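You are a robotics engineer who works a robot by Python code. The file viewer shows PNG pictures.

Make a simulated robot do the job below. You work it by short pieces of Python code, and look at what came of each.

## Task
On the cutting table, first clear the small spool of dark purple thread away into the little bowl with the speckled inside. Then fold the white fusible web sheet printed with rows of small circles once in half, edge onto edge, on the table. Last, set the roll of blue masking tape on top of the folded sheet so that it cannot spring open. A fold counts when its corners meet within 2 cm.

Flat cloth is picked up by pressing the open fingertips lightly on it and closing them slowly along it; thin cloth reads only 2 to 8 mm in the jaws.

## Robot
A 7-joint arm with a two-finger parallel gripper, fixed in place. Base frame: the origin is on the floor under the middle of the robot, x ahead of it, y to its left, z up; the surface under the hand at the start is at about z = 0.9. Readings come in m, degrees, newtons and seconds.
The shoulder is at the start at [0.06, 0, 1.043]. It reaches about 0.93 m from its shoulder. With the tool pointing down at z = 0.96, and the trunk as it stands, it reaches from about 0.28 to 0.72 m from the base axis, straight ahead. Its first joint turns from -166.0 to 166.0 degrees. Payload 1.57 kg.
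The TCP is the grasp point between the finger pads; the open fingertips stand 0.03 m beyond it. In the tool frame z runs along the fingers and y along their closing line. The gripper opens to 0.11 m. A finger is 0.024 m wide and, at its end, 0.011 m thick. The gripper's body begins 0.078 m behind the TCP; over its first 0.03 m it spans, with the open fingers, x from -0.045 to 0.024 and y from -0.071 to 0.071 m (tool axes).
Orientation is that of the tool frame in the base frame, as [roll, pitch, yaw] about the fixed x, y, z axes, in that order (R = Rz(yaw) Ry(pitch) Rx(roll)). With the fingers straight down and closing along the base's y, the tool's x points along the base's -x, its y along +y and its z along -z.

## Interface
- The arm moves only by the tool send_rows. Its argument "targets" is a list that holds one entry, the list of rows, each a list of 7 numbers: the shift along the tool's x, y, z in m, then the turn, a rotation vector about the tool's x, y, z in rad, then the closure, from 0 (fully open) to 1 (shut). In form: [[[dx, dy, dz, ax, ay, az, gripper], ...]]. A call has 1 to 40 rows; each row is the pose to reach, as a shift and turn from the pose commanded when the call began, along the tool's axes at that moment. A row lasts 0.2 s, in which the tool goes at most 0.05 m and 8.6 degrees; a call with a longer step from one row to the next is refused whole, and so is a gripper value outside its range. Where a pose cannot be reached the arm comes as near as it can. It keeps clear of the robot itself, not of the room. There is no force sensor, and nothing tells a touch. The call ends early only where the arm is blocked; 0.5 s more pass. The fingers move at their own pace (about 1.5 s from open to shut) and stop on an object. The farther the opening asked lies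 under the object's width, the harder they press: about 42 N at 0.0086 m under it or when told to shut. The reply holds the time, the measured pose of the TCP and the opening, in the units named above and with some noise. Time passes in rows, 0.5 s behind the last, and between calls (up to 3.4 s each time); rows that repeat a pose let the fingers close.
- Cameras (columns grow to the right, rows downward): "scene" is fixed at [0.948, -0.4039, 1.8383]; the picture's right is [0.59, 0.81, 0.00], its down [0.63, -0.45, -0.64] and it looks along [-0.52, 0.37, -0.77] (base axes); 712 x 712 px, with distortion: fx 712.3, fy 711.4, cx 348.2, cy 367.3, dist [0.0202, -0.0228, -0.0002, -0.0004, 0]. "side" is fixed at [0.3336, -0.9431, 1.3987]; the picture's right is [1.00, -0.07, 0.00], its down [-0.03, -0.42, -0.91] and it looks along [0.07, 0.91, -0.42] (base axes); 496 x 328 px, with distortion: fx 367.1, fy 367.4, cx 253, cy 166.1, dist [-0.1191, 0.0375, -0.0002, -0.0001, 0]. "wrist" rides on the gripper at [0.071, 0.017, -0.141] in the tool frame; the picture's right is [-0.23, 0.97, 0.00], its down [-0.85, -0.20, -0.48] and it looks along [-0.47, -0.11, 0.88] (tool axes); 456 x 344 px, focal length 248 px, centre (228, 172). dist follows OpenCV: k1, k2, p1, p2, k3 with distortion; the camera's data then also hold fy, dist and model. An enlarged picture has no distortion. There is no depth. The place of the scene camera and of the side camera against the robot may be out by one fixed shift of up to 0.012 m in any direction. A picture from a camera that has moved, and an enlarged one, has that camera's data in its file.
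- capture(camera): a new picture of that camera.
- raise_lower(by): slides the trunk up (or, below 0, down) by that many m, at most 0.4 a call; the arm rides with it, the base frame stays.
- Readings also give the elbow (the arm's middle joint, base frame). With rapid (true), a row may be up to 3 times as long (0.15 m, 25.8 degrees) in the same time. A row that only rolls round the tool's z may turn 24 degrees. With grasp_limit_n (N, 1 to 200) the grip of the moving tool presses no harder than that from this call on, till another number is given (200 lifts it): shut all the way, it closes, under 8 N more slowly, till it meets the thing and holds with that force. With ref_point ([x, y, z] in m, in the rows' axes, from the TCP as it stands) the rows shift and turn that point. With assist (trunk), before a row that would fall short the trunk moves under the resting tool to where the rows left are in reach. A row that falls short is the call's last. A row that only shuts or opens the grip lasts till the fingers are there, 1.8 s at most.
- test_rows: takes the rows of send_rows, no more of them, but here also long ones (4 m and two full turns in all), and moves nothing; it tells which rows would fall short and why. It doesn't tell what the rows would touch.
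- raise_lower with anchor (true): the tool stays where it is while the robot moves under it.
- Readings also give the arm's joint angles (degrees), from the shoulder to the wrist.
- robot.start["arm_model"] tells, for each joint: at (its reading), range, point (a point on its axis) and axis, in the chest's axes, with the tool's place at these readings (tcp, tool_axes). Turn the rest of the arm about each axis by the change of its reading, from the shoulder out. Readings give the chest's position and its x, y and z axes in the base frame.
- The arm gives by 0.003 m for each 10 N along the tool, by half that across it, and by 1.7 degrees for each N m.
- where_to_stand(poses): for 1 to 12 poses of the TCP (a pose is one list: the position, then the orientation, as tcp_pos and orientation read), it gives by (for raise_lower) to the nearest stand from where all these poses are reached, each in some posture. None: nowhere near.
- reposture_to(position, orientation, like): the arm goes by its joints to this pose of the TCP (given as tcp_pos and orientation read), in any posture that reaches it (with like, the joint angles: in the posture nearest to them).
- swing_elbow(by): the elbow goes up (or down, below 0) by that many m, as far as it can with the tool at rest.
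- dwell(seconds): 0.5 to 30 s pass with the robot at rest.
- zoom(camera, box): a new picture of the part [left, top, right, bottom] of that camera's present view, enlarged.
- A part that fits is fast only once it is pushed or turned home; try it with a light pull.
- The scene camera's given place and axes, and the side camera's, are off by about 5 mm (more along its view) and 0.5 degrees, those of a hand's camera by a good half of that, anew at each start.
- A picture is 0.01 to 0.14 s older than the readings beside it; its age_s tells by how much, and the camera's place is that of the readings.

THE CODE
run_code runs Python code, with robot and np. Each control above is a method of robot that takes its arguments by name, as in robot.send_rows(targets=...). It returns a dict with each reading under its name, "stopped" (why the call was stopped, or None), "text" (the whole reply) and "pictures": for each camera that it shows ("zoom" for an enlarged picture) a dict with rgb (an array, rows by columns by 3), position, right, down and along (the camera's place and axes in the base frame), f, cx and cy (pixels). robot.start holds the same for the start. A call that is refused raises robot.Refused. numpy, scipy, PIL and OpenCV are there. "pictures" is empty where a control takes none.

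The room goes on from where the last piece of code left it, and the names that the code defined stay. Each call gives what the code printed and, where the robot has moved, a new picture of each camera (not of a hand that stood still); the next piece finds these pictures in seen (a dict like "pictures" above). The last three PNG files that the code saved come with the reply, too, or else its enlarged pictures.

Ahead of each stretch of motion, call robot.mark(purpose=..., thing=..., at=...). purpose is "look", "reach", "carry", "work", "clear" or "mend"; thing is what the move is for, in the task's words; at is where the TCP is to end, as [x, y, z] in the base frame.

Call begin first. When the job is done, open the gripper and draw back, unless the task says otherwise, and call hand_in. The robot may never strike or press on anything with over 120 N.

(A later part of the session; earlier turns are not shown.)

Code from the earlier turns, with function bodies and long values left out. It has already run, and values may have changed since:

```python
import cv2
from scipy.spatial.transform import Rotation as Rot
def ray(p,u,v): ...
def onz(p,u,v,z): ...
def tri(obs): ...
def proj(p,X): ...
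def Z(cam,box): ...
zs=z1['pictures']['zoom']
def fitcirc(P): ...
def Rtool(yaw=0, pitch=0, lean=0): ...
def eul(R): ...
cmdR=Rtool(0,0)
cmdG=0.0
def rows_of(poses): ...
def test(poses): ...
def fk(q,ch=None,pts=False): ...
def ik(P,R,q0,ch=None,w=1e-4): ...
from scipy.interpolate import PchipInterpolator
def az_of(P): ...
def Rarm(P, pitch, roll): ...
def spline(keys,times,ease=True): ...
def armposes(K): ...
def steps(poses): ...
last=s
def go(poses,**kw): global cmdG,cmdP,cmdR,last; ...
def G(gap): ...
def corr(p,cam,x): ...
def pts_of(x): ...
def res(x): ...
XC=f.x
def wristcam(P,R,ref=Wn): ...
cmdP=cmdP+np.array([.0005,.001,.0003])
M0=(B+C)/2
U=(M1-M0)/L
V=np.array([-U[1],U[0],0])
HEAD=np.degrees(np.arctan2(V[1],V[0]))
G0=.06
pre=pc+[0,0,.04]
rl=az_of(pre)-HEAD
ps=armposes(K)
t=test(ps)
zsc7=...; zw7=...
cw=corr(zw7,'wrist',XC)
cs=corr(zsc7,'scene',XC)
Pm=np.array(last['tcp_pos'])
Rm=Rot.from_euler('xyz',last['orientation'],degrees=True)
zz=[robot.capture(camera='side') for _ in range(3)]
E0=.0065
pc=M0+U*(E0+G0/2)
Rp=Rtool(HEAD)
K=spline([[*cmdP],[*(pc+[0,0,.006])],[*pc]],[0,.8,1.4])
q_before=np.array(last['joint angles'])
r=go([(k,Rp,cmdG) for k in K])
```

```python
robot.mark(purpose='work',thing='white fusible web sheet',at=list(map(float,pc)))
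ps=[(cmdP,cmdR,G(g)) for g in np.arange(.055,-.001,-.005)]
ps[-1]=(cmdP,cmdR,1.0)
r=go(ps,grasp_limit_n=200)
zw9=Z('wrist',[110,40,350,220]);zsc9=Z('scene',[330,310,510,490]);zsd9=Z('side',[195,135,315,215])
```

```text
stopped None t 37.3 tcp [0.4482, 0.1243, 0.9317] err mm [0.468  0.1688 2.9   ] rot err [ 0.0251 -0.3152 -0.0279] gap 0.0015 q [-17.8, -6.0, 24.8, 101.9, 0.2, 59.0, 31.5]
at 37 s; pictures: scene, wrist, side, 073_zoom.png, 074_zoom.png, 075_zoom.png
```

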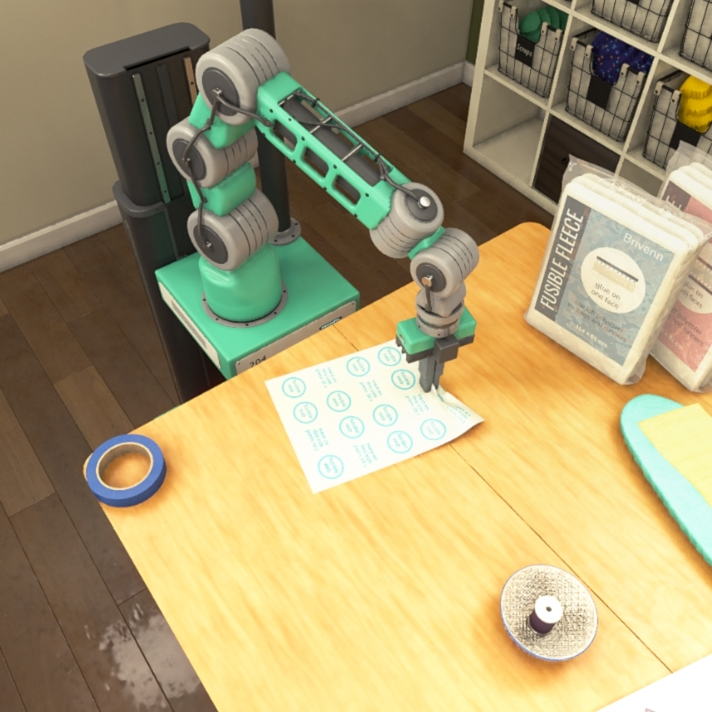

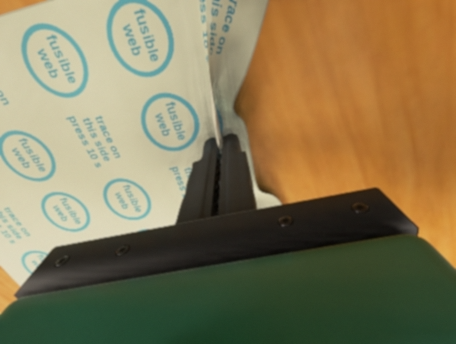

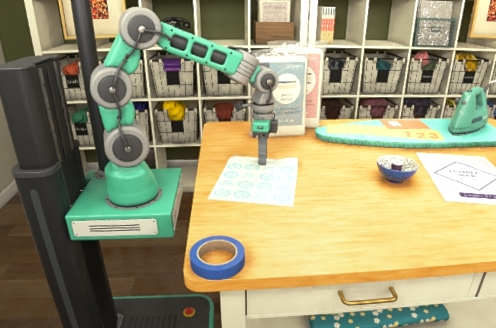

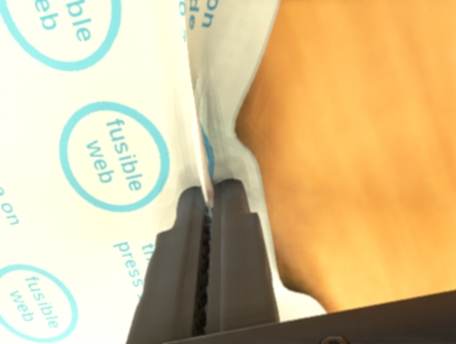

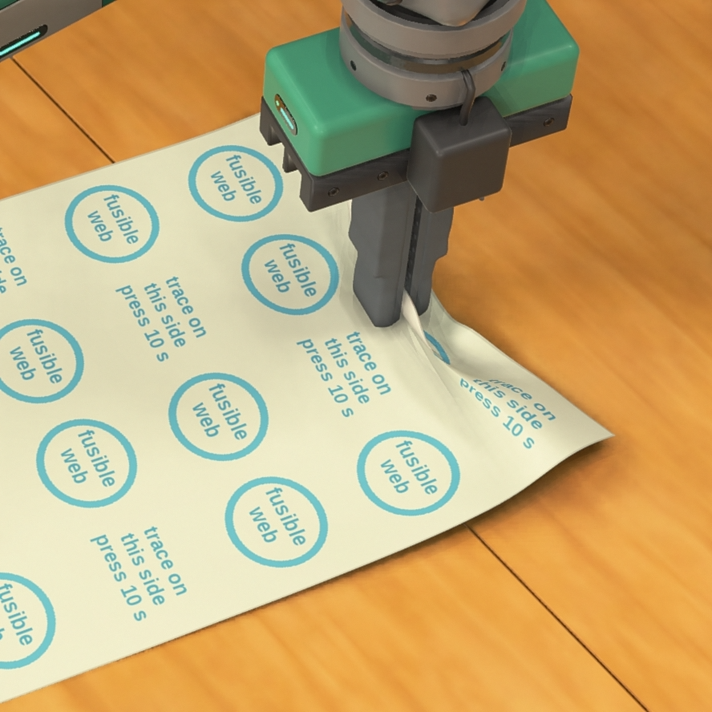

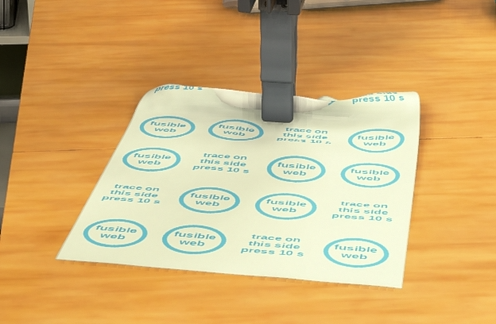

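```python
cd=corr(zsd9,'side',XC);cs=corr(zsc9,'scene',XC)
def uv(X): return np.array([(X-M0)@U,(X-M0)@V,X[2]-.9])
A1=onz(cd,56,260,.9002);D1=onz(cd,402.5,288.5,.9002);print(uv(A1),uv(D1),uv(onz(cs,613,435,.901)))
ufar=(uv(A1)[0]+uv(D1)[0])/2;u0=E0+G0/2
def tippose(u,v,h,lean,g,dyaw=0):
    R=Rtool(HEAD+dyaw,0,lean);tip=M0+u*U+v*V;tip[2]=.9+h
    return (tip-R.apply([0,0,.03]),R,g)
keys=[[u0,0,-.0012,0],[u0+.008,0,.03,3],[u0+.04,0,.07,13],[u0+.095,0,.088,25]]
K=spline(keys,[0,.8,1.6,2.6])
ps=[tippose(*k,1.0) for k in K];print(steps(ps))
t=test(ps+[tippose(*k,1.0) for k in spline([keys[-1],[.19,0,.06,38],[.22,0,.02,45]],[0,1.2,2.4])])
if 'every row' in t['text']:
    robot.mark(purpose='work',thing='white fusible web sheet',at=list(map(float,tippose(.218,0,.02,45,1)[0])))
    r=go(ps);tipnow=list(K[-1])
    zsc10=Z('scene',[250,280,510,510]);zsd10=Z('side',[185,115,335,215])
```

```text
[ 0.2861 -0.1115  0.0002] [0.2839 0.1168 0.0002] [-0.0164  0.0963  0.001 ]
[np.float64(0.01655633170968766), np.float64(3.17206656580938)]
every row is in reach
stopped None t 40.4 tcp [0.4216, 0.0193, 1.0164] err mm [-0.3159 -0.2931  1.2108] rot err [-0.3153 -0.0245 -0.2284] gap 0.0015 q [23.3, -13.1, 18.7, 108.9, -52.7, 58.8, 38.1]
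at 41 s; pictures: scene, wrist, side, 079_zoom.png, 080_zoom.png
```

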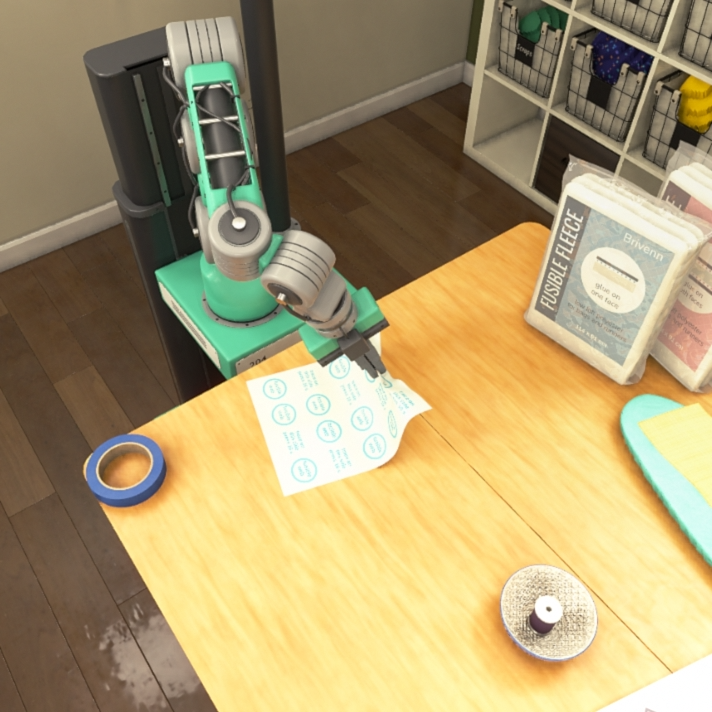

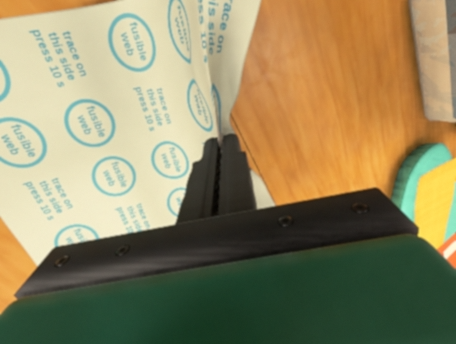

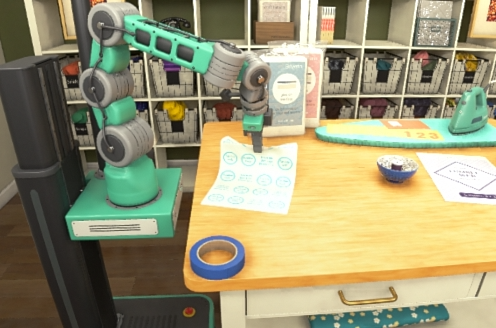

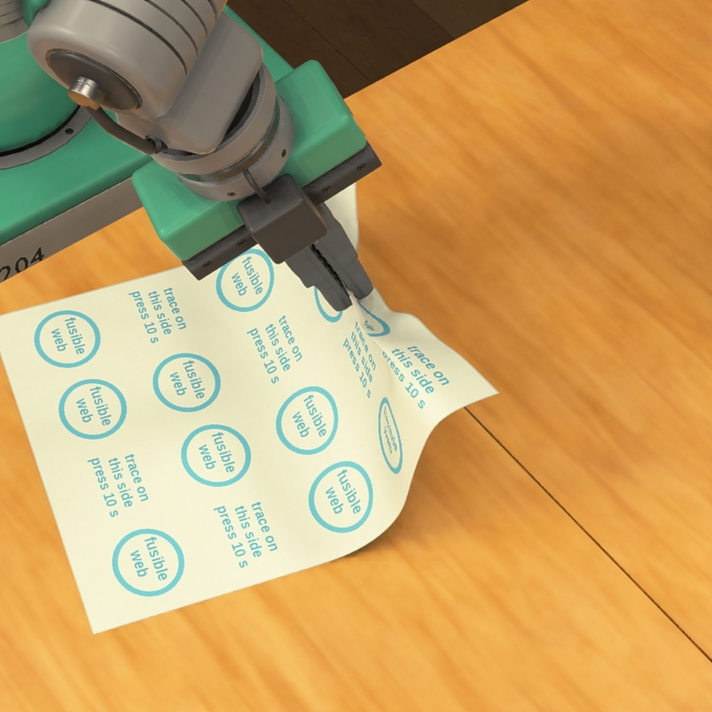

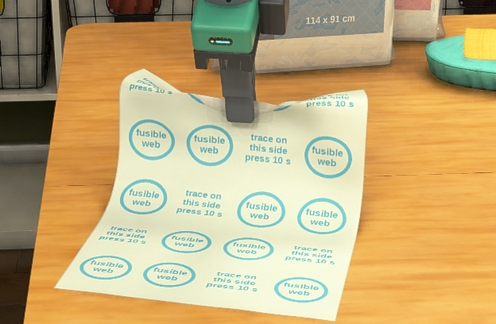

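```python
cd=corr(zsd10,'side',XC);cs=corr(zsc10,'scene',XC)
print('A',uv(onz(cd,55,290,.9002)),'D',uv(onz(cd,335,321,.9002)),uv(onz(cs,94,634,.9002)))
def onv(p,u_,v_,v0):
    o,d=ray(p,u_,v_);t=(v0-(o-M0)@V)/(d@V);return uv(o+t*d)
for q_ in [(94,634),(200,600),(300,568),(340,555),(370,541),(392,522),(406,495),(415,465),(425,440),(443,419),(468,405),(498,393)]:
    print(q_,onv(cs,*q_,.114))
# printed circles, seen in both cameras
for a_,b_ in [((148,562),(301,289)),((216,455),(248,248)),((340,496),(323,216)),((307,420),(261,210)),((390,435),(328,157)),((186,383),(187,242))]:
    X,e=tri([(cs,*a_),(cd,*b_)]);print(uv(X),e)
# their places on the flat sheet
c0=corr(zs,'scene',XC)
for q_ in [(221,510),(277,408),(399,447),(363,379),(484,418),(245,342),(411,287),(529,323),(491,261),(377,228),(297,253)]: print(q_,uv(onz(c0,*q_,.9002)))
zsc10b=Z('scene',[340,340,450,450]);zw10=Z('wrist',[110,0,350,220])
```

```text
A [ 0.3162 -0.1222  0.0002] D [0.3246 0.1043 0.0002] [0.3244 0.1045 0.0002]
(94, 634) [0.3264 0.114  0.0174]
(200, 600) [0.2665 0.114  0.0135]
(300, 568) [0.2082 0.114  0.0097]
(340, 555) [0.1843 0.114  0.0083]
(370, 541) [0.1664 0.114  0.0119]
(392, 522) [0.1538 0.114  0.0237]
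(406, 495) [0.1467 0.114  0.0466]
(415, 465) [0.1431 0.114  0.0735]
(425, 440) [0.1387 0.114  0.0943]
(443, 419) [0.1294 0.114  0.1083]
(468, 405) [0.1155 0.114  0.1133]
(498, 393) [0.0984 0.114  0.1149]
[0.2821 0.0735 0.0006] [0.0002, 0.0002]
[0.2215 0.0211 0.0004] [0.0004, 0.0004]
[0.1696 0.0802 0.0105] [0.0001, 0.0001]
[0.1661 0.0244 0.0097] [0.0003, 0.0003]
[0.1413 0.0804 0.0554] [0.0, 0.0]
[ 0.2195 -0.033   0.0005] [0.0001, 0.0001]
(221, 510) [0.2643 0.0815 0.0002]
(277, 408) [0.2064 0.0263 0.0002]
(399, 447) [0.1481 0.0811 0.0002]
(363, 379) [0.1483 0.0265 0.0002]
(484, 418) [0.0908 0.0817 0.0002]
(245, 342) [ 0.2065 -0.0284  0.0002]
(411, 287) [ 0.0901 -0.0288  0.0002]
(529, 323) [0.032  0.0266 0.0002]
(491, 261) [ 0.0321 -0.0287  0.0002]
(377, 228) [ 0.0904 -0.0832  0.0002]
(297, 253) [ 0.1482 -0.0835  0.0002]
at 41 s; pictures: 082_zoom.png, 083_zoom.png
```

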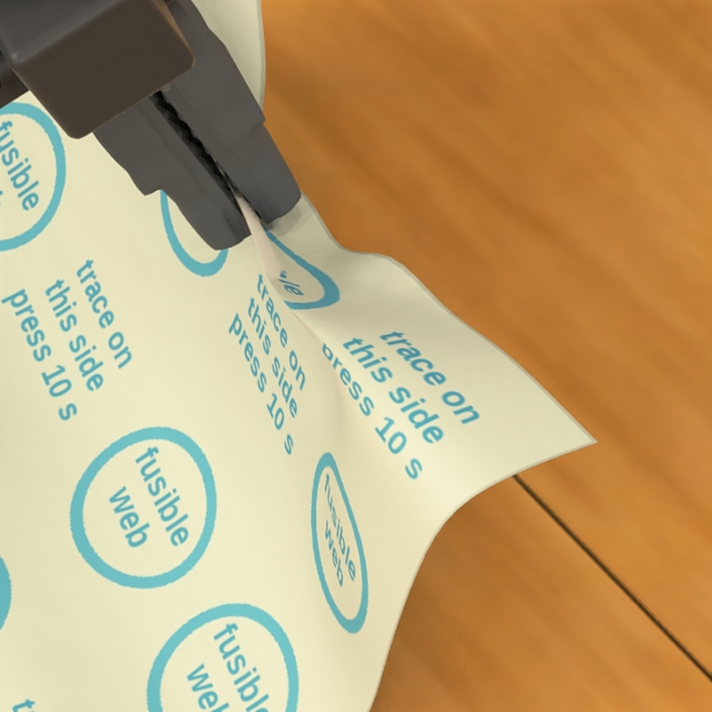

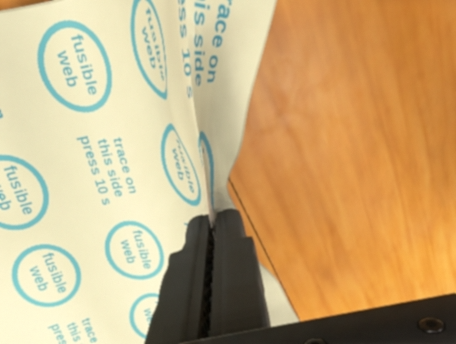

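```python
from scipy.optimize import minimize
import time
NS=36;Lf=.248;ds=Lf/NS
# angles th_i of segments from the pinch toward the far edge (0 = +u, negative = down)
def shape(th,h): return np.r_[0,np.cumsum(ds*np.cos(th))],h+np.r_[0,np.cumsum(ds*np.sin(th))]
def solve(h,lean,d,lg,lk,th0):
    Bm=lg**3;kc=2e3;kx=2e3;tc=-np.radians(lean)
    wts=np.full(NS+1,ds);wts[[0,-1]]/=2
    def E(th):
        x,z=shape(th,h);dth=np.diff(th);pen=np.minimum(z,0)
        k0=Bm/(lk+ds/2)
        e=.5*Bm/ds*(dth**2).sum()+.5*k0*(th[0]-tc)**2+(wts*z).sum()+.5*kc*(pen**2).sum()+.5*kx*(x[-1]-d)**2
        g=np.zeros(NS);g[1:]+=Bm/ds*dth;g[:-1]-=Bm/ds*dth;g[0]+=k0*(th[0]-tc)
        fz=(wts+kc*pen)[1:];Fz=np.cumsum(fz[::-1])[::-1];Fx=kx*(x[-1]-d)
        g+=Fz*ds*np.cos(th)-Fx*ds*np.sin(th)
        return e*1e3,g*1e3
    r=minimize(E,th0,jac=True,method='L-BFGS-B',options=dict(maxiter=3000,maxfun=6000,ftol=1e-14,gtol=1e-7,maxcor=40))
    x,z=shape(r.x,h)
    return r.x,kx*(x[-1]-d),-kc*np.minimum(z,0).sum()
ss=np.arange(NS)*ds
thS=-np.radians(70)*np.exp(-((ss-.03)/.06)**2)
obsS=np.array([[.0908,.1413,.0554],[.148,.168,.010],[.2064,.2215,.0005]])
t0=time.time()
for lg in (.025,.035,.045,.06,.08):
    for lk in (0,.015,.04,.1):
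        th,H,N=solve(.088,25,.320-.1315,lg,lk,thS);x,z=shape(th,.088);sn=.057+np.arange(NS+1)*ds
        pr=np.c_[np.interp(obsS[:,0],sn,x)+.1315,np.interp(obsS[:,0],sn,z)]
        print(lg,lk,'H/N %.2f'%(H/N),'N %.3f'%N,np.round((pr-obsS[:,1:]).ravel()*1000,1),'th0 %.0f'%np.degrees(th[0]))
print(time.time()-t0)
```

```text
0.025 0 H/N 0.03 N 0.160 [ 3.4  2.7 -3.7 -3.5 -0.1 -0.5] th0 -40
0.025 0.015 H/N -0.01 N 0.157 [-1.4  0.1 -4.  -4.2 -0.1 -0.5] th0 -65
0.025 0.04 H/N -0.03 N 0.154 [-3.1 -0.5 -4.  -4.  -0.1 -0.5] th0 -74
0.025 0.1 H/N -0.05 N 0.152 [-4.  -0.7 -3.9 -3.8 -0.1 -0.5] th0 -79
0.035 0 H/N 0.21 N 0.191 [ 5.8  4.1 -3.5 -2.8 -0.1 -0.5] th0 -35
0.035 0.015 H/N 0.14 N 0.181 [-0.3  0.5 -3.9 -3.9 -0.1 -0.5] th0 -60
0.035 0.04 H/N 0.09 N 0.172 [-3.1 -0.5 -3.9 -3.6 -0.1 -0.5] th0 -72
0.035 0.1 H/N 0.05 N 0.167 [-4.7 -0.8 -3.9 -3.2 -0.1 -0.5] th0 -79
0.045 0 H/N 0.40 N 0.248 [ 7.2  5.  -3.4 -2.4 -0.1 -0.5] th0 -33
0.045 0.015 H/N 0.33 N 0.225 [ 0.4  0.9 -3.9 -3.7 -0.1 -0.5] th0 -57
0.045 0.04 H/N 0.26 N 0.205 [-3.2 -0.4 -3.9 -3.4 -0.1 -0.5] th0 -71
0.045 0.1 H/N 0.19 N 0.191 [-5.2 -0.9 -3.8 -2.9 -0.1 -0.5] th0 -80
0.06 0 H/N 0.64 N 0.399 [ 8.2  5.6 -3.2 -2.   0.  -0.5] th0 -32
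0.06 0.015 H/N 0.59 N 0.340 [ 1.1  1.1 -3.8 -3.6  0.  -0.5] th0 -55
0.06 0.04 H/N 0.51 N 0.291 [-3.1 -0.4 -3.9 -3.3 -0.  -0.5] th0 -71
0.06 0.1 H/N 0.42 N 0.255 [-5.5 -0.9 -3.8 -2.6 -0.  -0.5] th0 -81
0.08 0 H/N 1.07 N 0.175 [16.2 11.4 24.9 12.  23.8 -0.6] th0 -29
0.08 0.015 H/N 0.82 N 0.617 [ 1.5  1.3 -3.6 -3.5  0.2 -0.5] th0 -54
0.08 0.04 H/N 0.76 N 0.492 [-3.1 -0.4 -3.7 -3.2  0.1 -0.5] th0 -70
0.08 0.1 H/N 0.67 N 0.405 [-5.7 -0.9 -3.7 -2.4  0.  -0.5] th0 -81
0.94417405128479
at 41 s; pictures: none, as the robot has not moved
```

```python
def simulate(path,uf,lg,lk,mu,th,verbose=False):
    out=[]
    for u,h,lean in path:
        h=max(h,.001)
        for it in range(200):
            d=min(uf-u,Lf-1e-4)
            th,H,N=solve(h,lean,d,lg,lk,th)
            if abs(H)<=mu*N or uf>.7: break
            uf+=np.sign(H)*.001
        out.append((u,h,lean,uf,H/max(N,1e-9)))
    return np.array(out),th
Kp=spline(keys,[0,.8,1.6,2.6])[1:]
for lg in (.03,.035,.04,.045,.05,.06):
    for mu in (.2,.3,.5,.8):
        o,th=simulate(Kp[:,[0,2,3]],.285,lg,.02,mu,np.full(NS,-.05))
        print(lg,mu,'far edge %.3f'%o[-1,3],np.round(o[:,4],2))
```

```text
0.03 0.2 far edge 0.285 [-2.318e+08  1.200e-01 -1.500e-01 -1.200e-01 -5.000e-02 -0.000e+00  5.000e-02  1.100e-01  1.400e-01  1.600e-01  1.600e-01  1.600e-01]
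0.03 0.3 far edge 0.285 [-2.318e+08  1.200e-01 -1.500e-01 -1.200e-01 -5.000e-02 -0.000e+00  5.000e-02  1.100e-01  1.400e-01  1.600e-01  1.600e-01  1.600e-01]
0.03 0.5 far edge 0.285 [-2.318e+08  1.200e-01 -1.500e-01 -1.200e-01 -5.000e-02 -0.000e+00  5.000e-02  1.100e-01  1.400e-01  1.600e-01  1.600e-01  1.600e-01]
0.03 0.8 far edge 0.285 [ 0.71  0.12 -0.15 -0.12 -0.05 -0.    0.05  0.11  0.14  0.16  0.16  0.16]
0.035 0.2 far edge 0.302 [-1.7555e+08 -1.3000e-01  6.0000e-02  6.0000e-02  1.0000e-01  1.2000e-01  1.6000e-01  2.0000e-01  2.0000e-01  2.0000e-01  2.0000e-01  2.0000e-01]
0.035 0.3 far edge 0.286 [-1.7555e+08 -1.3000e-01 -2.4000e-01 -8.0000e-02  3.0000e-02  9.0000e-02  1.4000e-01  2.0000e-01  2.1000e-01  2.1000e-01  2.1000e-01  2.0000e-01]
0.035 0.5 far edge 0.286 [-0.48 -0.13 -0.24 -0.08  0.03  0.09  0.14  0.2   0.21  0.21  0.21  0.2 ]
0.035 0.8 far edge 0.285 [0.63 0.38 0.06 0.06 0.1  0.12 0.16 0.2  0.22 0.21 0.21 0.2 ]
0.04 0.2 far edge 0.323 [-1.0642e+08  1.5000e-01  0.0000e+00  1.3000e-01  1.4000e-01  1.7000e-01  1.9000e-01  1.9000e-01  1.9000e-01  2.0000e-01  2.0000e-01  2.0000e-01]
0.04 0.3 far edge 0.286 [-0.22  0.15  0.    0.13  0.21  0.24  0.27  0.3   0.29  0.28  0.26  0.25]
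0.04 0.5 far edge 0.286 [-0.22  0.15  0.    0.13  0.21  0.24  0.27  0.3   0.29  0.28  0.26  0.25]
0.04 0.8 far edge 0.285 [0.7  0.68 0.31 0.27 0.27 0.27 0.28 0.3  0.29 0.27 0.26 0.25]
0.045 0.2 far edge 0.332 [ 0.08 -0.77 -0.23  0.18  0.15  0.19  0.17  0.17  0.2   0.19  0.18  0.19]
0.045 0.3 far edge 0.323 [ 0.08 -0.77  0.27  0.18  0.26  0.29  0.29  0.29  0.29  0.3   0.29  0.3 ]
0.045 0.5 far edge 0.286 [0.08 0.46 0.27 0.36 0.4  0.4  0.4  0.4  0.37 0.34 0.31 0.3 ]
0.045 0.8 far edge 0.286 [0.8  0.46 0.27 0.36 0.4  0.4  0.4  0.4  0.37 0.34 0.31 0.3 ]
0.05 0.2 far edge 0.337 [0.4  0.79 0.07 0.19 0.07 0.14 0.18 0.15 0.17 0.19 0.19 0.2 ]
0.05 0.3 far edge 0.333 [0.4  0.79 0.07 0.19 0.24 0.23 0.3  0.3  0.28 0.28 0.29 0.29]
0.05 0.5 far edge 0.289 [ 0.4  -0.45  0.07  0.43  0.46  0.47  0.49  0.49  0.45  0.4   0.37  0.35]
0.05 0.8 far edge 0.286 [0.4  0.79 0.56 0.6  0.59 0.55 0.52 0.49 0.44 0.39 0.36 0.34]
0.06 0.2 far edge 0.345 [ 1.02 -4.35 -0.19 -0.14  0.1   0.18  0.06  0.11  0.12  0.13  0.18  0.13]
0.06 0.3 far edge 0.343 [ 1.02  0.26 -0.19 -0.14  0.1   0.18  0.21  0.23  0.3   0.28  0.3   0.26]
0.06 0.5 far edge 0.336 [ 1.02  0.26 -0.19  0.41  0.38  0.47  0.49  0.46  0.49  0.49  0.5   0.5 ]
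0.06 0.8 far edge 0.289 [1.02 0.26 0.72 0.73 0.79 0.79 0.74 0.68 0.58 0.5  0.45 0.43]
at 41 s; pictures: none, as the robot has not moved
```

```python
hs=[.03,.05,.07,.09,.11,.13,.15,.17]
for lg in (.04,.045,.055):
  for lean in (25,50,70):
    print('lg',lg,'lean',lean,' h:',hs)
    th_h={h:thS.copy() for h in hs}
    for d in (.19,.17,.15,.13,.11,.09,.07,.05,.03):
        row=[]
        for h in hs:
            if np.hypot(d,h)>Lf-.01: row.append(np.nan);continue
            th,H,N=solve(h,lean,d,lg,.02,th_h[h]);th_h[h]=th
            x,z=shape(th,h)
            row.append(H/max(N,1e-6) if z[-1]<.002 else 9)
        print('  d',d,np.round(row,2))
```

```text
lg 0.04 lean 25  h: [0.03, 0.05, 0.07, 0.09, 0.11, 0.13, 0.15, 0.17]
  d 0.19 [ 9.    9.    0.32  0.19 -0.19 -1.73   nan   nan]
  d 0.17 [ 9.    9.    0.27  0.26  0.16 -0.14 -1.31   nan]
  d 0.15 [ 9.    9.    0.22  0.25  0.23  0.13 -0.13 -1.35]
  d 0.13 [ 9.    9.    0.17  0.22  0.23  0.21  0.12 -0.15]
  d 0.11 [9.   9.   0.13 0.19 0.23 0.24 0.21 0.12]
  d 0.09 [9.   9.   0.11 0.17 0.21 0.24 0.25 0.23]
  d 0.07 [9.   9.   0.09 0.15 0.19 0.23 0.26 0.27]
  d 0.05 [9.   9.   0.07 0.13 0.18 0.22 0.26 0.29]
  d 0.03 [0.02 0.01 0.06 0.12 0.17 0.22 0.26 0.3 ]
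lg 0.04 lean 50  h: [0.03, 0.05, 0.07, 0.09, 0.11, 0.13, 0.15, 0.17]
  d 0.19 [ 9.    9.    0.28  0.12 -0.29 -2.11   nan   nan]
  d 0.17 [ 9.    9.    0.26  0.23  0.11 -0.22 -1.58   nan]
  d 0.15 [ 9.    9.    0.21  0.23  0.2   0.09 -0.21 -1.63]
  d 0.13 [ 9.    9.    0.17  0.21  0.22  0.19  0.09 -0.23]
  d 0.11 [9.   9.   0.14 0.19 0.22 0.22 0.19 0.09]
  d 0.09 [9.   9.   0.12 0.17 0.21 0.23 0.24 0.21]
  d 0.07 [9.   9.   0.1  0.16 0.2  0.23 0.25 0.26]
  d 0.05 [9.   9.   0.09 0.14 0.19 0.23 0.26 0.29]
  d 0.03 [0.01 0.01 0.08 0.13 0.18 0.22 0.26 0.3 ]
lg 0.04 lean 70  h: [0.03, 0.05, 0.07, 0.09, 0.11, 0.13, 0.15, 0.17]
  d 0.19 [ 9.    9.    0.25  0.06 -0.4  -2.52   nan   nan]
  d 0.17 [ 9.    9.    0.24  0.2   0.06 -0.3  -1.88   nan]
  d 0.15 [ 9.    9.    0.21  0.22  0.18  0.06 -0.28 -1.87]
  d 0.13 [ 9.    9.    0.17  0.21  0.21  0.17  0.05 -0.3 ]
  d 0.11 [9.   9.   0.15 0.19 0.22 0.21 0.17 0.06]
  d 0.09 [9.   9.   0.13 0.18 0.21 0.23 0.23 0.19]
  d 0.07 [9.   9.   0.11 0.17 0.2  0.23 0.25 0.25]
  d 0.05 [9.   9.   0.11 0.15 0.19 0.23 0.26 0.28]
  d 0.03 [0.01 0.01 0.09 0.14 0.19 0.23 0.26 0.3 ]
lg 0.045 lean 25  h: [0.03, 0.05, 0.07, 0.09, 0.11, 0.13, 0.15, 0.17]
  d 0.19 [ 9.    9.    0.4   0.29 -0.05 -1.41   nan   nan]
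  d 0.17 [ 9.    9.    0.32  0.33  0.24 -0.01 -1.01   nan]
  d 0.15 [ 9.    9.    0.24  0.29  0.29  0.21 -0.02 -0.97]
  d 0.13 [ 9.    9.    0.19  0.25  0.28  0.27  0.2  -0.03]
  d 0.11 [9.   9.   0.14 0.21 0.25 0.28 0.27 0.2 ]
  d 0.09 [9.   9.   0.11 0.18 0.23 0.27 0.29 0.28]
  d 0.07 [9.   9.   0.09 0.15 0.21 0.25 0.29 0.31]
  d 0.05 [9.   9.   0.07 0.13 0.19 0.24 0.28 0.32]
  d 0.03 [9.   9.   0.05 0.12 0.17 0.23 0.28 0.32]
lg 0.045 lean 50  h: [0.03, 0.05, 0.07, 0.09, 0.11, 0.13, 0.15, 0.17]
  d 0.19 [ 9.    9.    0.36  0.21 -0.19 -1.84   nan   nan]
  d 0.17 [ 9.    9.    0.31  0.29  0.18 -0.12 -1.32   nan]
  d 0.15 [ 9.    9.    0.24  0.28  0.26  0.16 -0.1  -1.21]
  d 0.13 [ 9.    9.    0.19  0.25  0.26  0.24  0.16 -0.11]
  d 0.11 [9.   9.   0.15 0.21 0.25 0.26 0.24 0.16]
  d 0.09 [9.   9.   0.12 0.19 0.23 0.26 0.27 0.26]
  d 0.07 [9.   9.   0.1  0.16 0.22 0.25 0.28 0.3 ]
  d 0.05 [9.   9.   0.09 0.15 0.2  0.25 0.28 0.32]
  d 0.03 [9.   9.   0.08 0.14 0.19 0.24 0.28 0.32]
lg 0.045 lean 70  h: [0.03, 0.05, 0.07, 0.09, 0.11, 0.13, 0.15, 0.17]
  d 0.19 [ 9.    9.    0.31  0.14 -0.32 -2.38   nan   nan]
  d 0.17 [ 9.    9.    0.29  0.26  0.13 -0.22 -1.69   nan]
  d 0.15 [ 9.    9.    0.23  0.26  0.23  0.12 -0.19 -1.47]
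  d 0.13 [ 9.    9.    0.19  0.24  0.25  0.22  0.11 -0.2 ]
  d 0.11 [9.   9.   0.16 0.21 0.24 0.25 0.22 0.12]
  d 0.09 [9.   9.   0.13 0.19 0.23 0.26 0.26 0.24]
  d 0.07 [9.   9.   0.12 0.17 0.22 0.25 0.28 0.29]
  d 0.05 [9.   9.   0.1  0.16 0.21 0.25 0.28 0.31]
  d 0.03 [9.   9.   0.09 0.15 0.19 0.24 0.28 0.32]
lg 0.055 lean 25  h: [0.03, 0.05, 0.07, 0.09, 0.11, 0.13, 0.15, 0.17]
  d 0.19 [ 9.    9.    9.    0.48  0.23 -0.76   nan   nan]
  d 0.17 [ 9.    9.    9.    0.45  0.41  0.23 -0.43   nan]
  d 0.15 [ 9.    9.    9.    0.37  0.4   0.37  0.22 -0.28]
  d 0.13 [9.   9.   9.   0.3  0.35 0.37 0.35 0.22]
  d 0.11 [9.   9.   9.   0.24 0.3  0.35 0.37 0.35]
  d 0.09 [9.   9.   9.   0.19 0.26 0.32 0.36 0.38]
  d 0.07 [9.   9.   9.   0.16 0.23 0.29 0.34 0.38]
  d 0.05 [9.   9.   9.   0.13 0.2  0.26 0.32 0.37]
  d 0.03 [9.   9.   9.   0.1  0.18 0.24 0.3  0.36]
lg 0.055 lean 50  h: [0.03, 0.05, 0.07, 0.09, 0.11, 0.13, 0.15, 0.17]
  d 0.19 [ 9.    9.    0.49  0.39  0.05 -1.29   nan   nan]
  d 0.17 [ 9.    9.    0.39  0.41  0.34  0.1  -0.79   nan]
  d 0.15 [ 9.    9.    0.29  0.36  0.37  0.31  0.11 -0.52]
  d 0.13 [9.   9.   0.22 0.3  0.34 0.35 0.29 0.12]
  d 0.11 [9.   9.   0.17 0.25 0.3  0.34 0.34 0.3 ]
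  d 0.09 [9.   9.   0.12 0.2  0.27 0.32 0.34 0.35]
  d 0.07 [9.   9.   0.1  0.17 0.24 0.29 0.33 0.37]
  d 0.05 [9.   9.   0.07 0.15 0.21 0.27 0.32 0.37]
  d 0.03 [9.   9.   0.06 0.13 0.19 0.25 0.3  0.36]
lg 0.055 lean 70  h: [0.03, 0.05, 0.07, 0.09, 0.11, 0.13, 0.15, 0.17]
  d 0.19 [ 9.    9.    0.44  0.29 -0.14 -2.     nan   nan]
  d 0.17 [ 9.    9.    0.37  0.37  0.26 -0.04 -1.25   nan]
  d 0.15 [ 9.    9.    0.28  0.34  0.33  0.25 -0.01 -0.8 ]
  d 0.13 [9.   9.   0.22 0.29 0.32 0.31 0.24 0.  ]
  d 0.11 [9.   9.   0.17 0.25 0.3  0.32 0.31 0.24]
  d 0.09 [9.   9.   0.13 0.21 0.27 0.31 0.33 0.33]
  d 0.07 [9.   9.   0.11 0.18 0.24 0.29 0.33 0.35]
  d 0.05 [9.   9.   0.09 0.16 0.22 0.27 0.32 0.36]
  d 0.03 [9.   9.   0.08 0.14 0.2  0.26 0.31 0.36]
at 41 s; pictures: none, as the robot has not moved
```

```python
from scipy.linalg import solve_banded
class Sheet:
    # planar strip, nodes 0..n; node k is the pinch; nodes < k are the flap
    def __init__(s_,lg,mu,mu2=None,lk=.02,n=40,k=8,uf=.32):
        s_.n=n;s_.k=k;s_.ds=.305/n;s_.B=lg**3*9.81;s_.mu=mu;s_.mu2=mu if mu2 is None else mu2;s_.lk=lk
        s_.X=np.c_[uf-.305+np.arange(n+1)*s_.ds,np.zeros(n+1)];s_.Vv=np.zeros((n+1,2));s_.m=np.full(n+1,s_.ds);s_.m[[0,-1]]/=2
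        s_.anc=s_.X[:,0].copy();s_.anc2=np.full(n+1,np.nan)
    def run(s_,f,T,dt=1e-4):
        X,Vv,ds_,n,k=s_.X,s_.Vv,s_.ds,s_.n,s_.k;m=s_.m[:,None];ks=ds_*1.5e7*(1e-4/dt)**2*.8;kc=ds_*3e5
        for it in range(int(T/dt)):
            e=X[1:]-X[:-1];l=np.hypot(e[:,0],e[:,1]);t=e/l[:,None];nn=np.c_[-t[:,1],t[:,0]]
            dv=Vv[1:]-Vv[:-1];Tn=ks*(l-ds_)+ds_*500*(dv*t).sum(1)
            ang=np.arctan2(t[:-1,0]*t[1:,1]-t[:-1,1]*t[1:,0],(t[:-1]*t[1:]).sum(1))
            w=(dv*nn).sum(1)/l
            Mo=s_.B/ds_*(ang+1.0e-4*np.diff(w))
            hold=f(it*dt) if f else None
            if hold is not None:
                Mo[k-1]*=ds_/(ds_+s_.lk)
            Q=np.zeros(n);Q[1:]+=Mo;Q[:-1]-=Mo
            Fe=Tn[:,None]*t+(Q/l)[:,None]*nn
            F=np.zeros_like(X);F[:-1]+=Fe;F[1:]-=Fe;F[:,1]-=9.81*s_.m;F-=m*Vv*3
            N=np.maximum(0,-kc*X[:,1]-np.where(X[:,1]<0,ds_*300*Vv[:,1],0))*(X[:,1]<0);F[:,1]+=N
            ft=-kc*(X[:,0]-s_.anc);fc=np.clip(ft,-s_.mu*N,s_.mu*N);s_.anc=X[:,0]+fc/kc;F[:,0]+=fc
            Vv+=F/m*dt
            if hold is not None:
                u,h,lean=hold;c,sn=np.cos(np.radians(lean)),np.sin(np.radians(lean))
                tgt=np.array([u,h])+np.outer(np.arange(k,-1,-1)*ds_,[-c,sn])
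                Vv[:k+1]=(tgt-X[:k+1])/dt
            X+=Vv*dt
def pathf(keys,times):
    keys=np.array(keys,float);tt=np.r_[-1,times,times[-1]+1];f=PchipInterpolator(tt,np.vstack([keys[0],keys,keys[-1]]),axis=0)
    T=np.arange(0,times[-1]+.9,.001);Y=f(T)
    def g(t):
        i=min(int(t/.001),len(T)-2);a=min(t/.001-i,1);return Y[i]*(1-a)+Y[i+1]*a
    return g
t0=time.time()
sh=Sheet(.045,.3,uf=.285);uu=sh.X[8,0]
sh.run(pathf([[uu,0.0005,0],[.0445,.03,3],[.0765,.07,13],[.1315,.088,25]],[0,.8,1.6,2.6]),3.0)
print(time.time()-t0,sh.X[-1],sh.X[[12,19,27]])
```

```text
4.18437123298645 [ 0.3185 -0.    ] [[ 0.1408  0.0591]
 [ 0.161   0.011 ]
 [ 0.2194 -0.0001]]
at 41 s; pictures: none, as the robot has not moved
```

```python
import copy
def lift(lg,mu):
    sh=Sheet(lg,mu,uf=.285);uu=sh.X[8,0]
    sh.run(pathf([[uu,0.0005,0],[.0445,.03,3],[.0765,.07,13],[.1315,.088,25]],[0,.8,1.6,2.6]),2.8);return sh
states={}
for lg,mu in [(.037,.16),(.045,.29),(.053,.43)]:
    sh=lift(lg,mu);states[lg]=sh;print(lg,mu,sh.X[-1,0])
paths={'a':([[.1315,.088,25],[.165,.105,42],[.205,.08,50],[.245,.045,50],[.26,.025,50]],[0,.8,1.4,2.0,2.6]),
       'b':([[.1315,.088,25],[.17,.085,42],[.21,.06,50],[.26,.025,50]],[0,.8,1.4,2.4]),
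       'c':([[.1315,.088,25],[.165,.125,42],[.205,.11,50],[.235,.06,50],[.26,.025,50]],[0,.8,1.4,2.0,2.6])}
for lg in states:
    for nme,(k_,t_) in paths.items():
        sh=copy.deepcopy(states[lg]);sh.run(pathf(k_,t_),t_[-1]+.2)
        print(lg,nme,'far',sh.X[-1],'min u',sh.X[:,0].min().round(3),'max h',sh.X[9:,1].max().round(3))
```

```text
0.037 0.16 0.31769638199247907
0.045 0.29 0.32032974488098753
0.053 0.43 0.3231956477380957
0.037 a far [ 0.4968 -0.    ] min u 0.221 max h 0.02
0.037 b far [ 0.4965 -0.    ] min u 0.221 max h 0.02
0.037 c far [ 0.4966 -0.    ] min u 0.221 max h 0.02
0.045 a far [ 0.3205 -0.    ] min u 0.179 max h 0.032
0.045 b far [ 0.4971 -0.    ] min u 0.221 max h 0.02
0.045 c far [ 0.3205 -0.    ] min u 0.179 max h 0.032
0.053 a far [ 0.3233 -0.    ] min u 0.181 max h 0.033
0.053 b far [ 0.3311 -0.    ] min u 0.184 max h 0.032
0.053 c far [ 0.3234 -0.    ] min u 0.181 max h 0.033
at 41 s; pictures: none, as the robot has not moved
```

```python
import matplotlib
matplotlib.use('Agg')
import matplotlib.pyplot as plt
fig,ax=plt.subplots(4,2,figsize=(12,12))
k_=[[.1315,.088,25],[.168,.113,42],[.208,.095,50],[.24,.055,50],[.26,.025,50]];t_=[0,.6,1.0,1.4,2.0]
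sh=copy.deepcopy(states[.037]);sh.run(pathf(k_,t_),2.2);print('.037',sh.X[-1])
for j,lg in enumerate((.045,.053)):
    base=copy.deepcopy(states[lg]);base.run(pathf(k_,t_),2.2);print(lg,base.X[-1])
    for i,(ue,he) in enumerate([(.26,.025),(.26,.012),(.28,.02),(.30,.02)]):
        sh=copy.deepcopy(base);sh.run(pathf([[.26,.025,50],[ue,he,50]],[0,.5]),.6)
        ax[i,j].plot(*sh.X.T,'k')
        for c in 'rgbm':
            sh.run(None,.1 if c!='m' else 1.0);ax[i,j].plot(*sh.X.T,c)
        ax[i,j].set_aspect('equal');ax[i,j].set_title(f'{lg} {ue} {he}: ends {sh.X[0,0]:.3f} {sh.X[-1,0]:.3f}')
plt.tight_layout();plt.savefig('sim.png',dpi=70)
```

```text
Traceback (most recent call last):
  File "code35", line 2, in <module>
    import matplotlib
ModuleNotFoundError: No module named 'matplotlib'
at 41 s; pictures: none, as the robot has not moved
```

```python
img=np.full((800,1200,3),255,np.uint8)
def draw(X,i,j,c,txt=None):
    P=np.c_[j*600+(X[:,0]+.02)*1400,i*200+190-X[:,1]*1400].astype(np.int32);cv2.polylines(img,[P],False,c,1,cv2.LINE_AA)
    if txt: cv2.putText(img,txt,(j*600+10,i*200+15),0,.5,(0,0,0))
k_=[[.1315,.088,25],[.168,.113,42],[.208,.095,50],[.24,.055,50],[.26,.025,50]];t_=[0,.6,1.0,1.4,2.0]
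sh=copy.deepcopy(states[.037]);sh.run(pathf(k_,t_),2.2);print('.037',sh.X[-1])
bases={}
for j,lg in enumerate((.045,.053)):
    base=copy.deepcopy(states[lg]);base.run(pathf(k_,t_),2.2);print(lg,base.X[-1]);bases[lg]=base
    for i,(ue,he) in enumerate([(.26,.025),(.26,.012),(.28,.02),(.30,.02)]):
        sh=copy.deepcopy(base);sh.run(pathf([[.26,.025,50],[ue,he,50]],[0,.5]),.6)
        draw(sh.X,i,j,(0,0,0))
        for c,T in (((0,0,255),.05),((0,160,0),.1),((255,0,0),.1),((255,0,255),1.0)):
            sh.run(None,T);draw(sh.X,i,j,c)
        draw(sh.X,i,j,c,f'{lg} {ue} {he}: ends {sh.X[0,0]:.3f} {sh.X[-1,0]:.3f}')
cv2.imwrite('sim.png',img)
```

```text
.037 [ 0.3748 -0.    ]
0.045 [ 0.3205 -0.    ]
0.053 [ 0.3233 -0.    ]
at 41 s; pictures: sim.png
```

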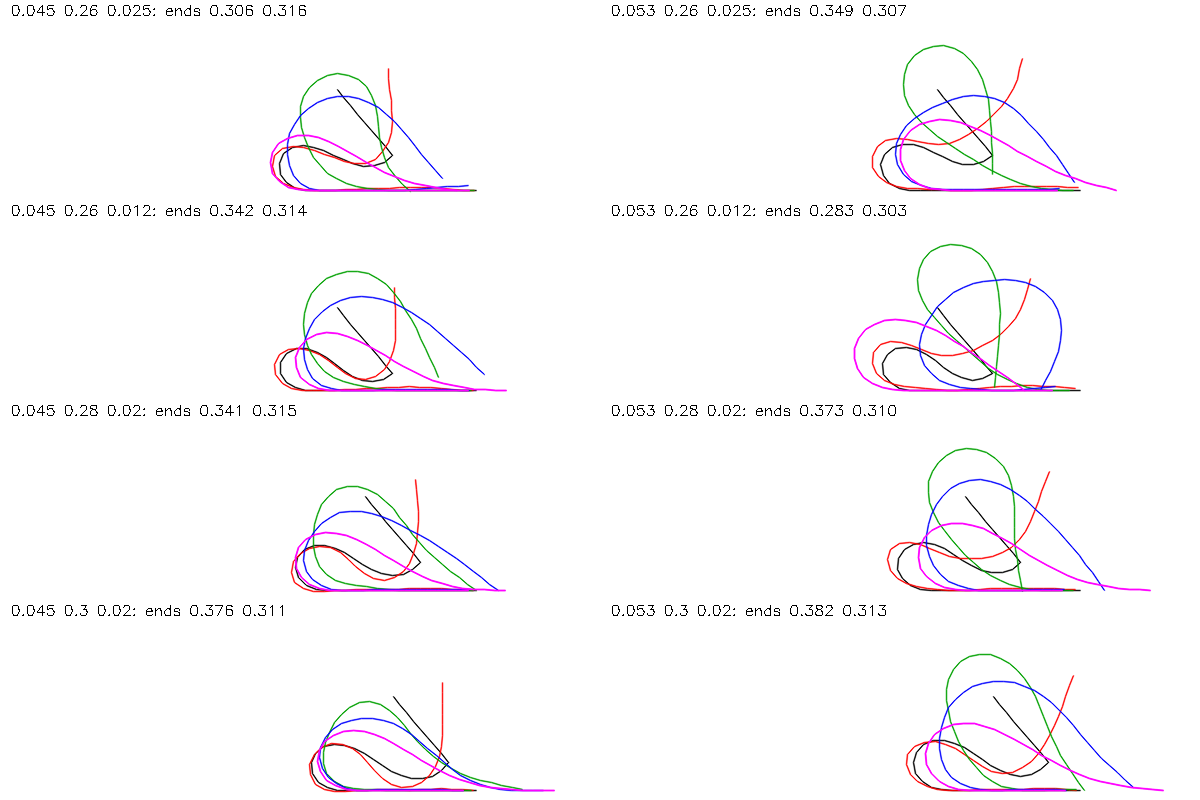

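```python
keys2=[[*tipnow,0],[.168,-.002,.113,42,-.7],[.208,-.004,.095,48,-1.4],[.238,-.006,.055,48,-2],[.252,-.0065,.032,48,-2]]
K=spline(keys2,[0,.8,1.2,1.6,2.2])
ps=[tippose(k[0],k[1],k[2],k[3],1.0,k[4]) for k in K];print(steps(ps))
q=np.array(last['joint angles'])
for P,R,g in ps:
    q,e1,e2=ik(P,R,q);print(np.round(q),round(e1,4))
t=test(ps)
```

```text
[np.float64(0.026753919315792195), np.float64(5.632565869370236)]
[ 26. -12.  18. 109. -56.  58.  38.] 0.0
[ 31.  -9.  16. 110. -64.  56.  39.] 0.0
[ 37.  -0.   5. 115. -71.  54.  39.] 0.0
[ 42.   3.   4. 115. -77.  53.  39.] 0.0
[ 47.   7.   5. 113. -81.  52.  37.] 0.0
[ 51.  10.   6. 112. -83.  53.  34.] 0.0
[ 53.  11.   8. 112. -80.  53.  29.] 0.0
[ 55.  13.   9. 112. -77.  54.  24.] 0.0
[ 56.  14.  10. 112. -76.  54.  21.] 0.0
[ 56.  15.  10. 111. -75.  54.  20.] 0.0
[ 56.  15.  11. 111. -74.  54.  19.] 0.0
every row is in reach
at 41 s; pictures: scene, wrist, side
```

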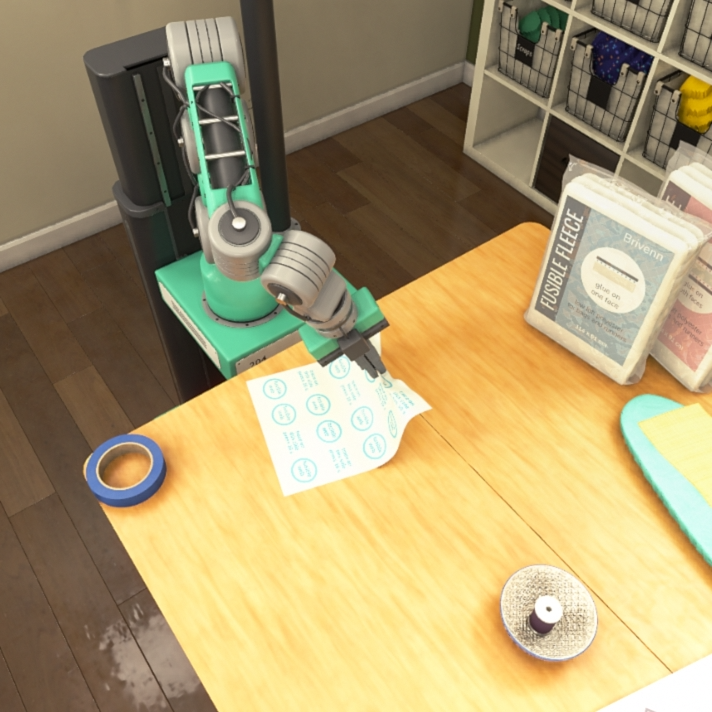

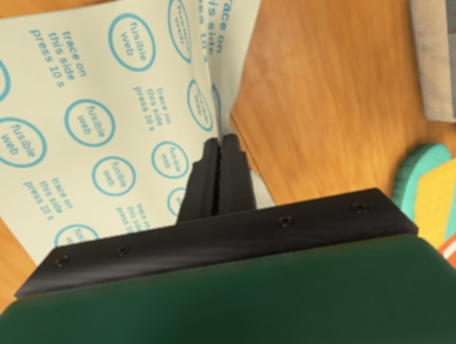

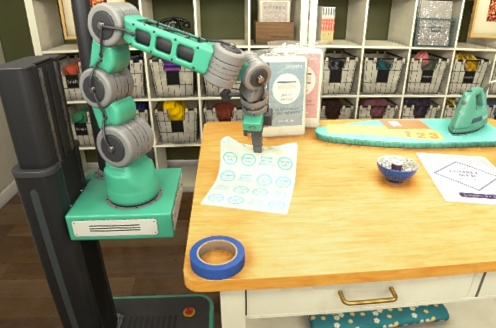

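```python
keys2=[[*tipnow,0],[.168,-.002,.113,40,-.7],[.208,-.004,.095,45,-1.4],[.238,-.006,.055,47,-2],[.252,-.0065,.032,48,-2]]
K=spline(keys2,[0,.8,1.2,1.6,2.2])
ps=[tippose(k[0],k[1],k[2],k[3],1.0,k[4]) for k in K]
robot.mark(purpose='work',thing='white fusible web sheet',at=list(map(float,ps[-1][0])))
r=go(ps);tipnow=list(K[-1])
zsc11=Z('scene',[220,320,440,540]);zsd11=Z('side',[180,135,320,228])
```

```text
stopped None t 43.2 tcp [0.3835, -0.1042, 0.9523] err mm [-0.158   0.7697  0.2261] rot err [ 0.0962 -0.0274 -0.0282] gap 0.0016 q [56.6, 8.1, 24.3, 102.4, -77.5, 54.7, 22.5]
at 43 s; pictures: scene, wrist, side, 087_zoom.png, 088_zoom.png
```

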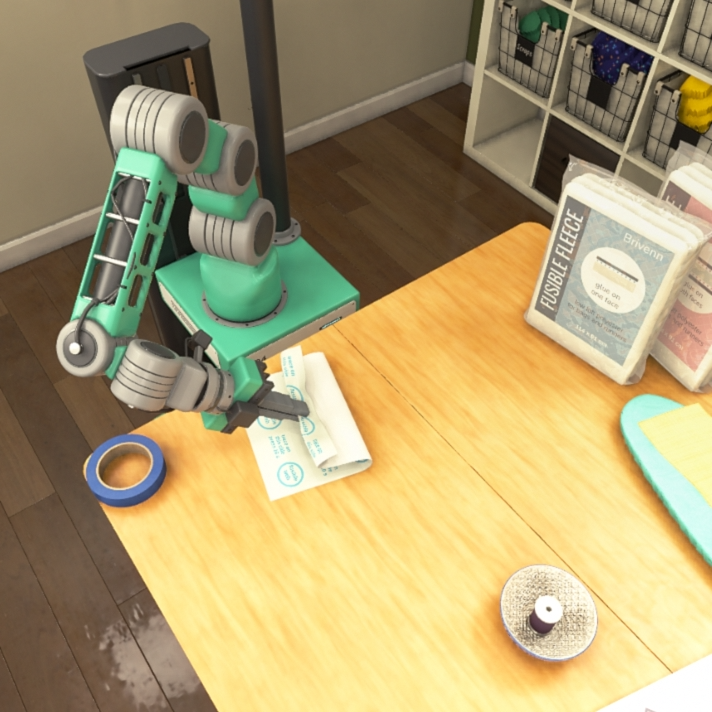

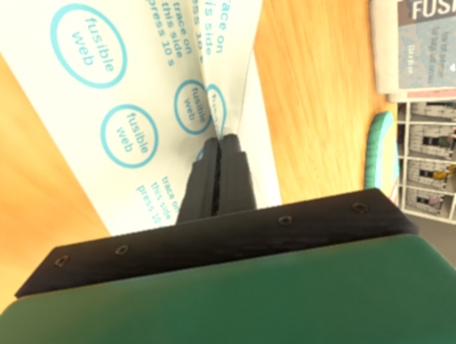

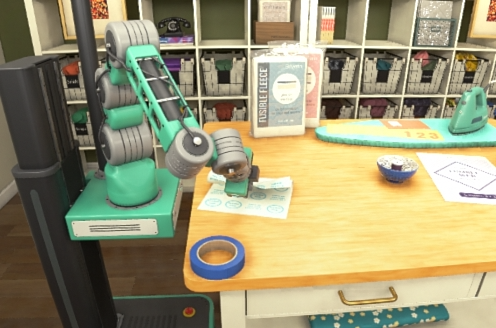

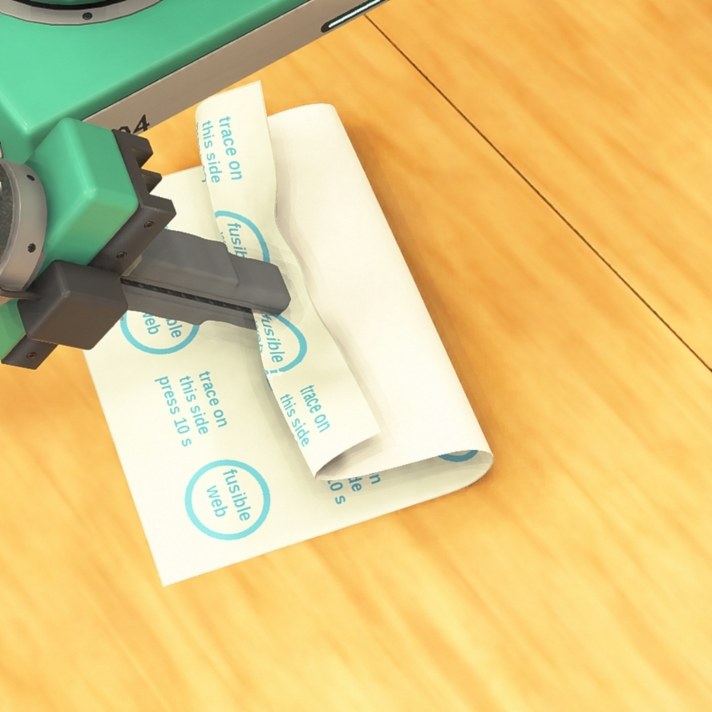

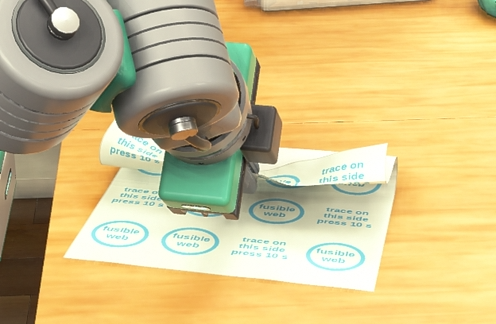

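```python
cd=corr(zsd11,'side',XC);cs=corr(zsc11,'scene',XC)
print('A',uv(onz(cd,64,257.5,.9002)),'D',uv(onz(cd,374,291,.9002)),uv(onz(cs,164,585,.9002)))
X,e=tri([(cs,381,432),(cd,387,143)]);print('C',uv(X),e)
X,e=tri([(cs,315,476),(cd,383,183)]);print('crease',uv(X),e)
for q_ in [(164,585),(300,543),(400,512),(460,492),(485,478),(494,462),(485,451),(460,451),(400,465),(350,478),(325,481),(315,475),(330,460),(381,432)]:
    print(q_,onv(cs,*q_,.105))
print('B',onv(cs,260,80,-.118),onv(cs,197,105,-.118),'loop',onv(cs,335,106,-.123))
zsc11b=Z('scene',[290,420,390,500]);zw11=Z('wrist',[100,0,340,200])
```

```text
A [ 0.339  -0.1241  0.0002] D [0.3453 0.104  0.0002] [0.3454 0.1037 0.0002]
C [0.238  0.1024 0.0634] [0.0002, 0.0002]
crease [0.27   0.1025 0.0461] [0.0001, 0.0001]
(164, 585) [0.3456 0.105  0.0025]
(300, 543) [ 0.2801  0.105  -0.0032]
(400, 512) [ 0.2303  0.105  -0.0074]
(460, 492) [ 0.1998  0.105  -0.0087]
(485, 478) [ 0.1871  0.105  -0.0041]
(494, 462) [0.1828 0.105  0.0076]
(485, 451) [0.1877 0.105  0.0203]
(460, 451) [0.2004 0.105  0.028 ]
(400, 465) [0.2301 0.105  0.0342]
(350, 478) [0.2544 0.105  0.0381]
(325, 481) [0.2663 0.105  0.043 ]
(315, 475) [0.2708 0.105  0.0509]
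(330, 460) [0.2634 0.105  0.059 ]
(381, 432) [0.239  0.105  0.0674]
B [ 0.216 -0.118  0.057] [ 0.2499 -0.118   0.0527] loop [ 0.1748 -0.123   0.013 ]
at 43 s; pictures: 090_zoom.png, 091_zoom.png
```

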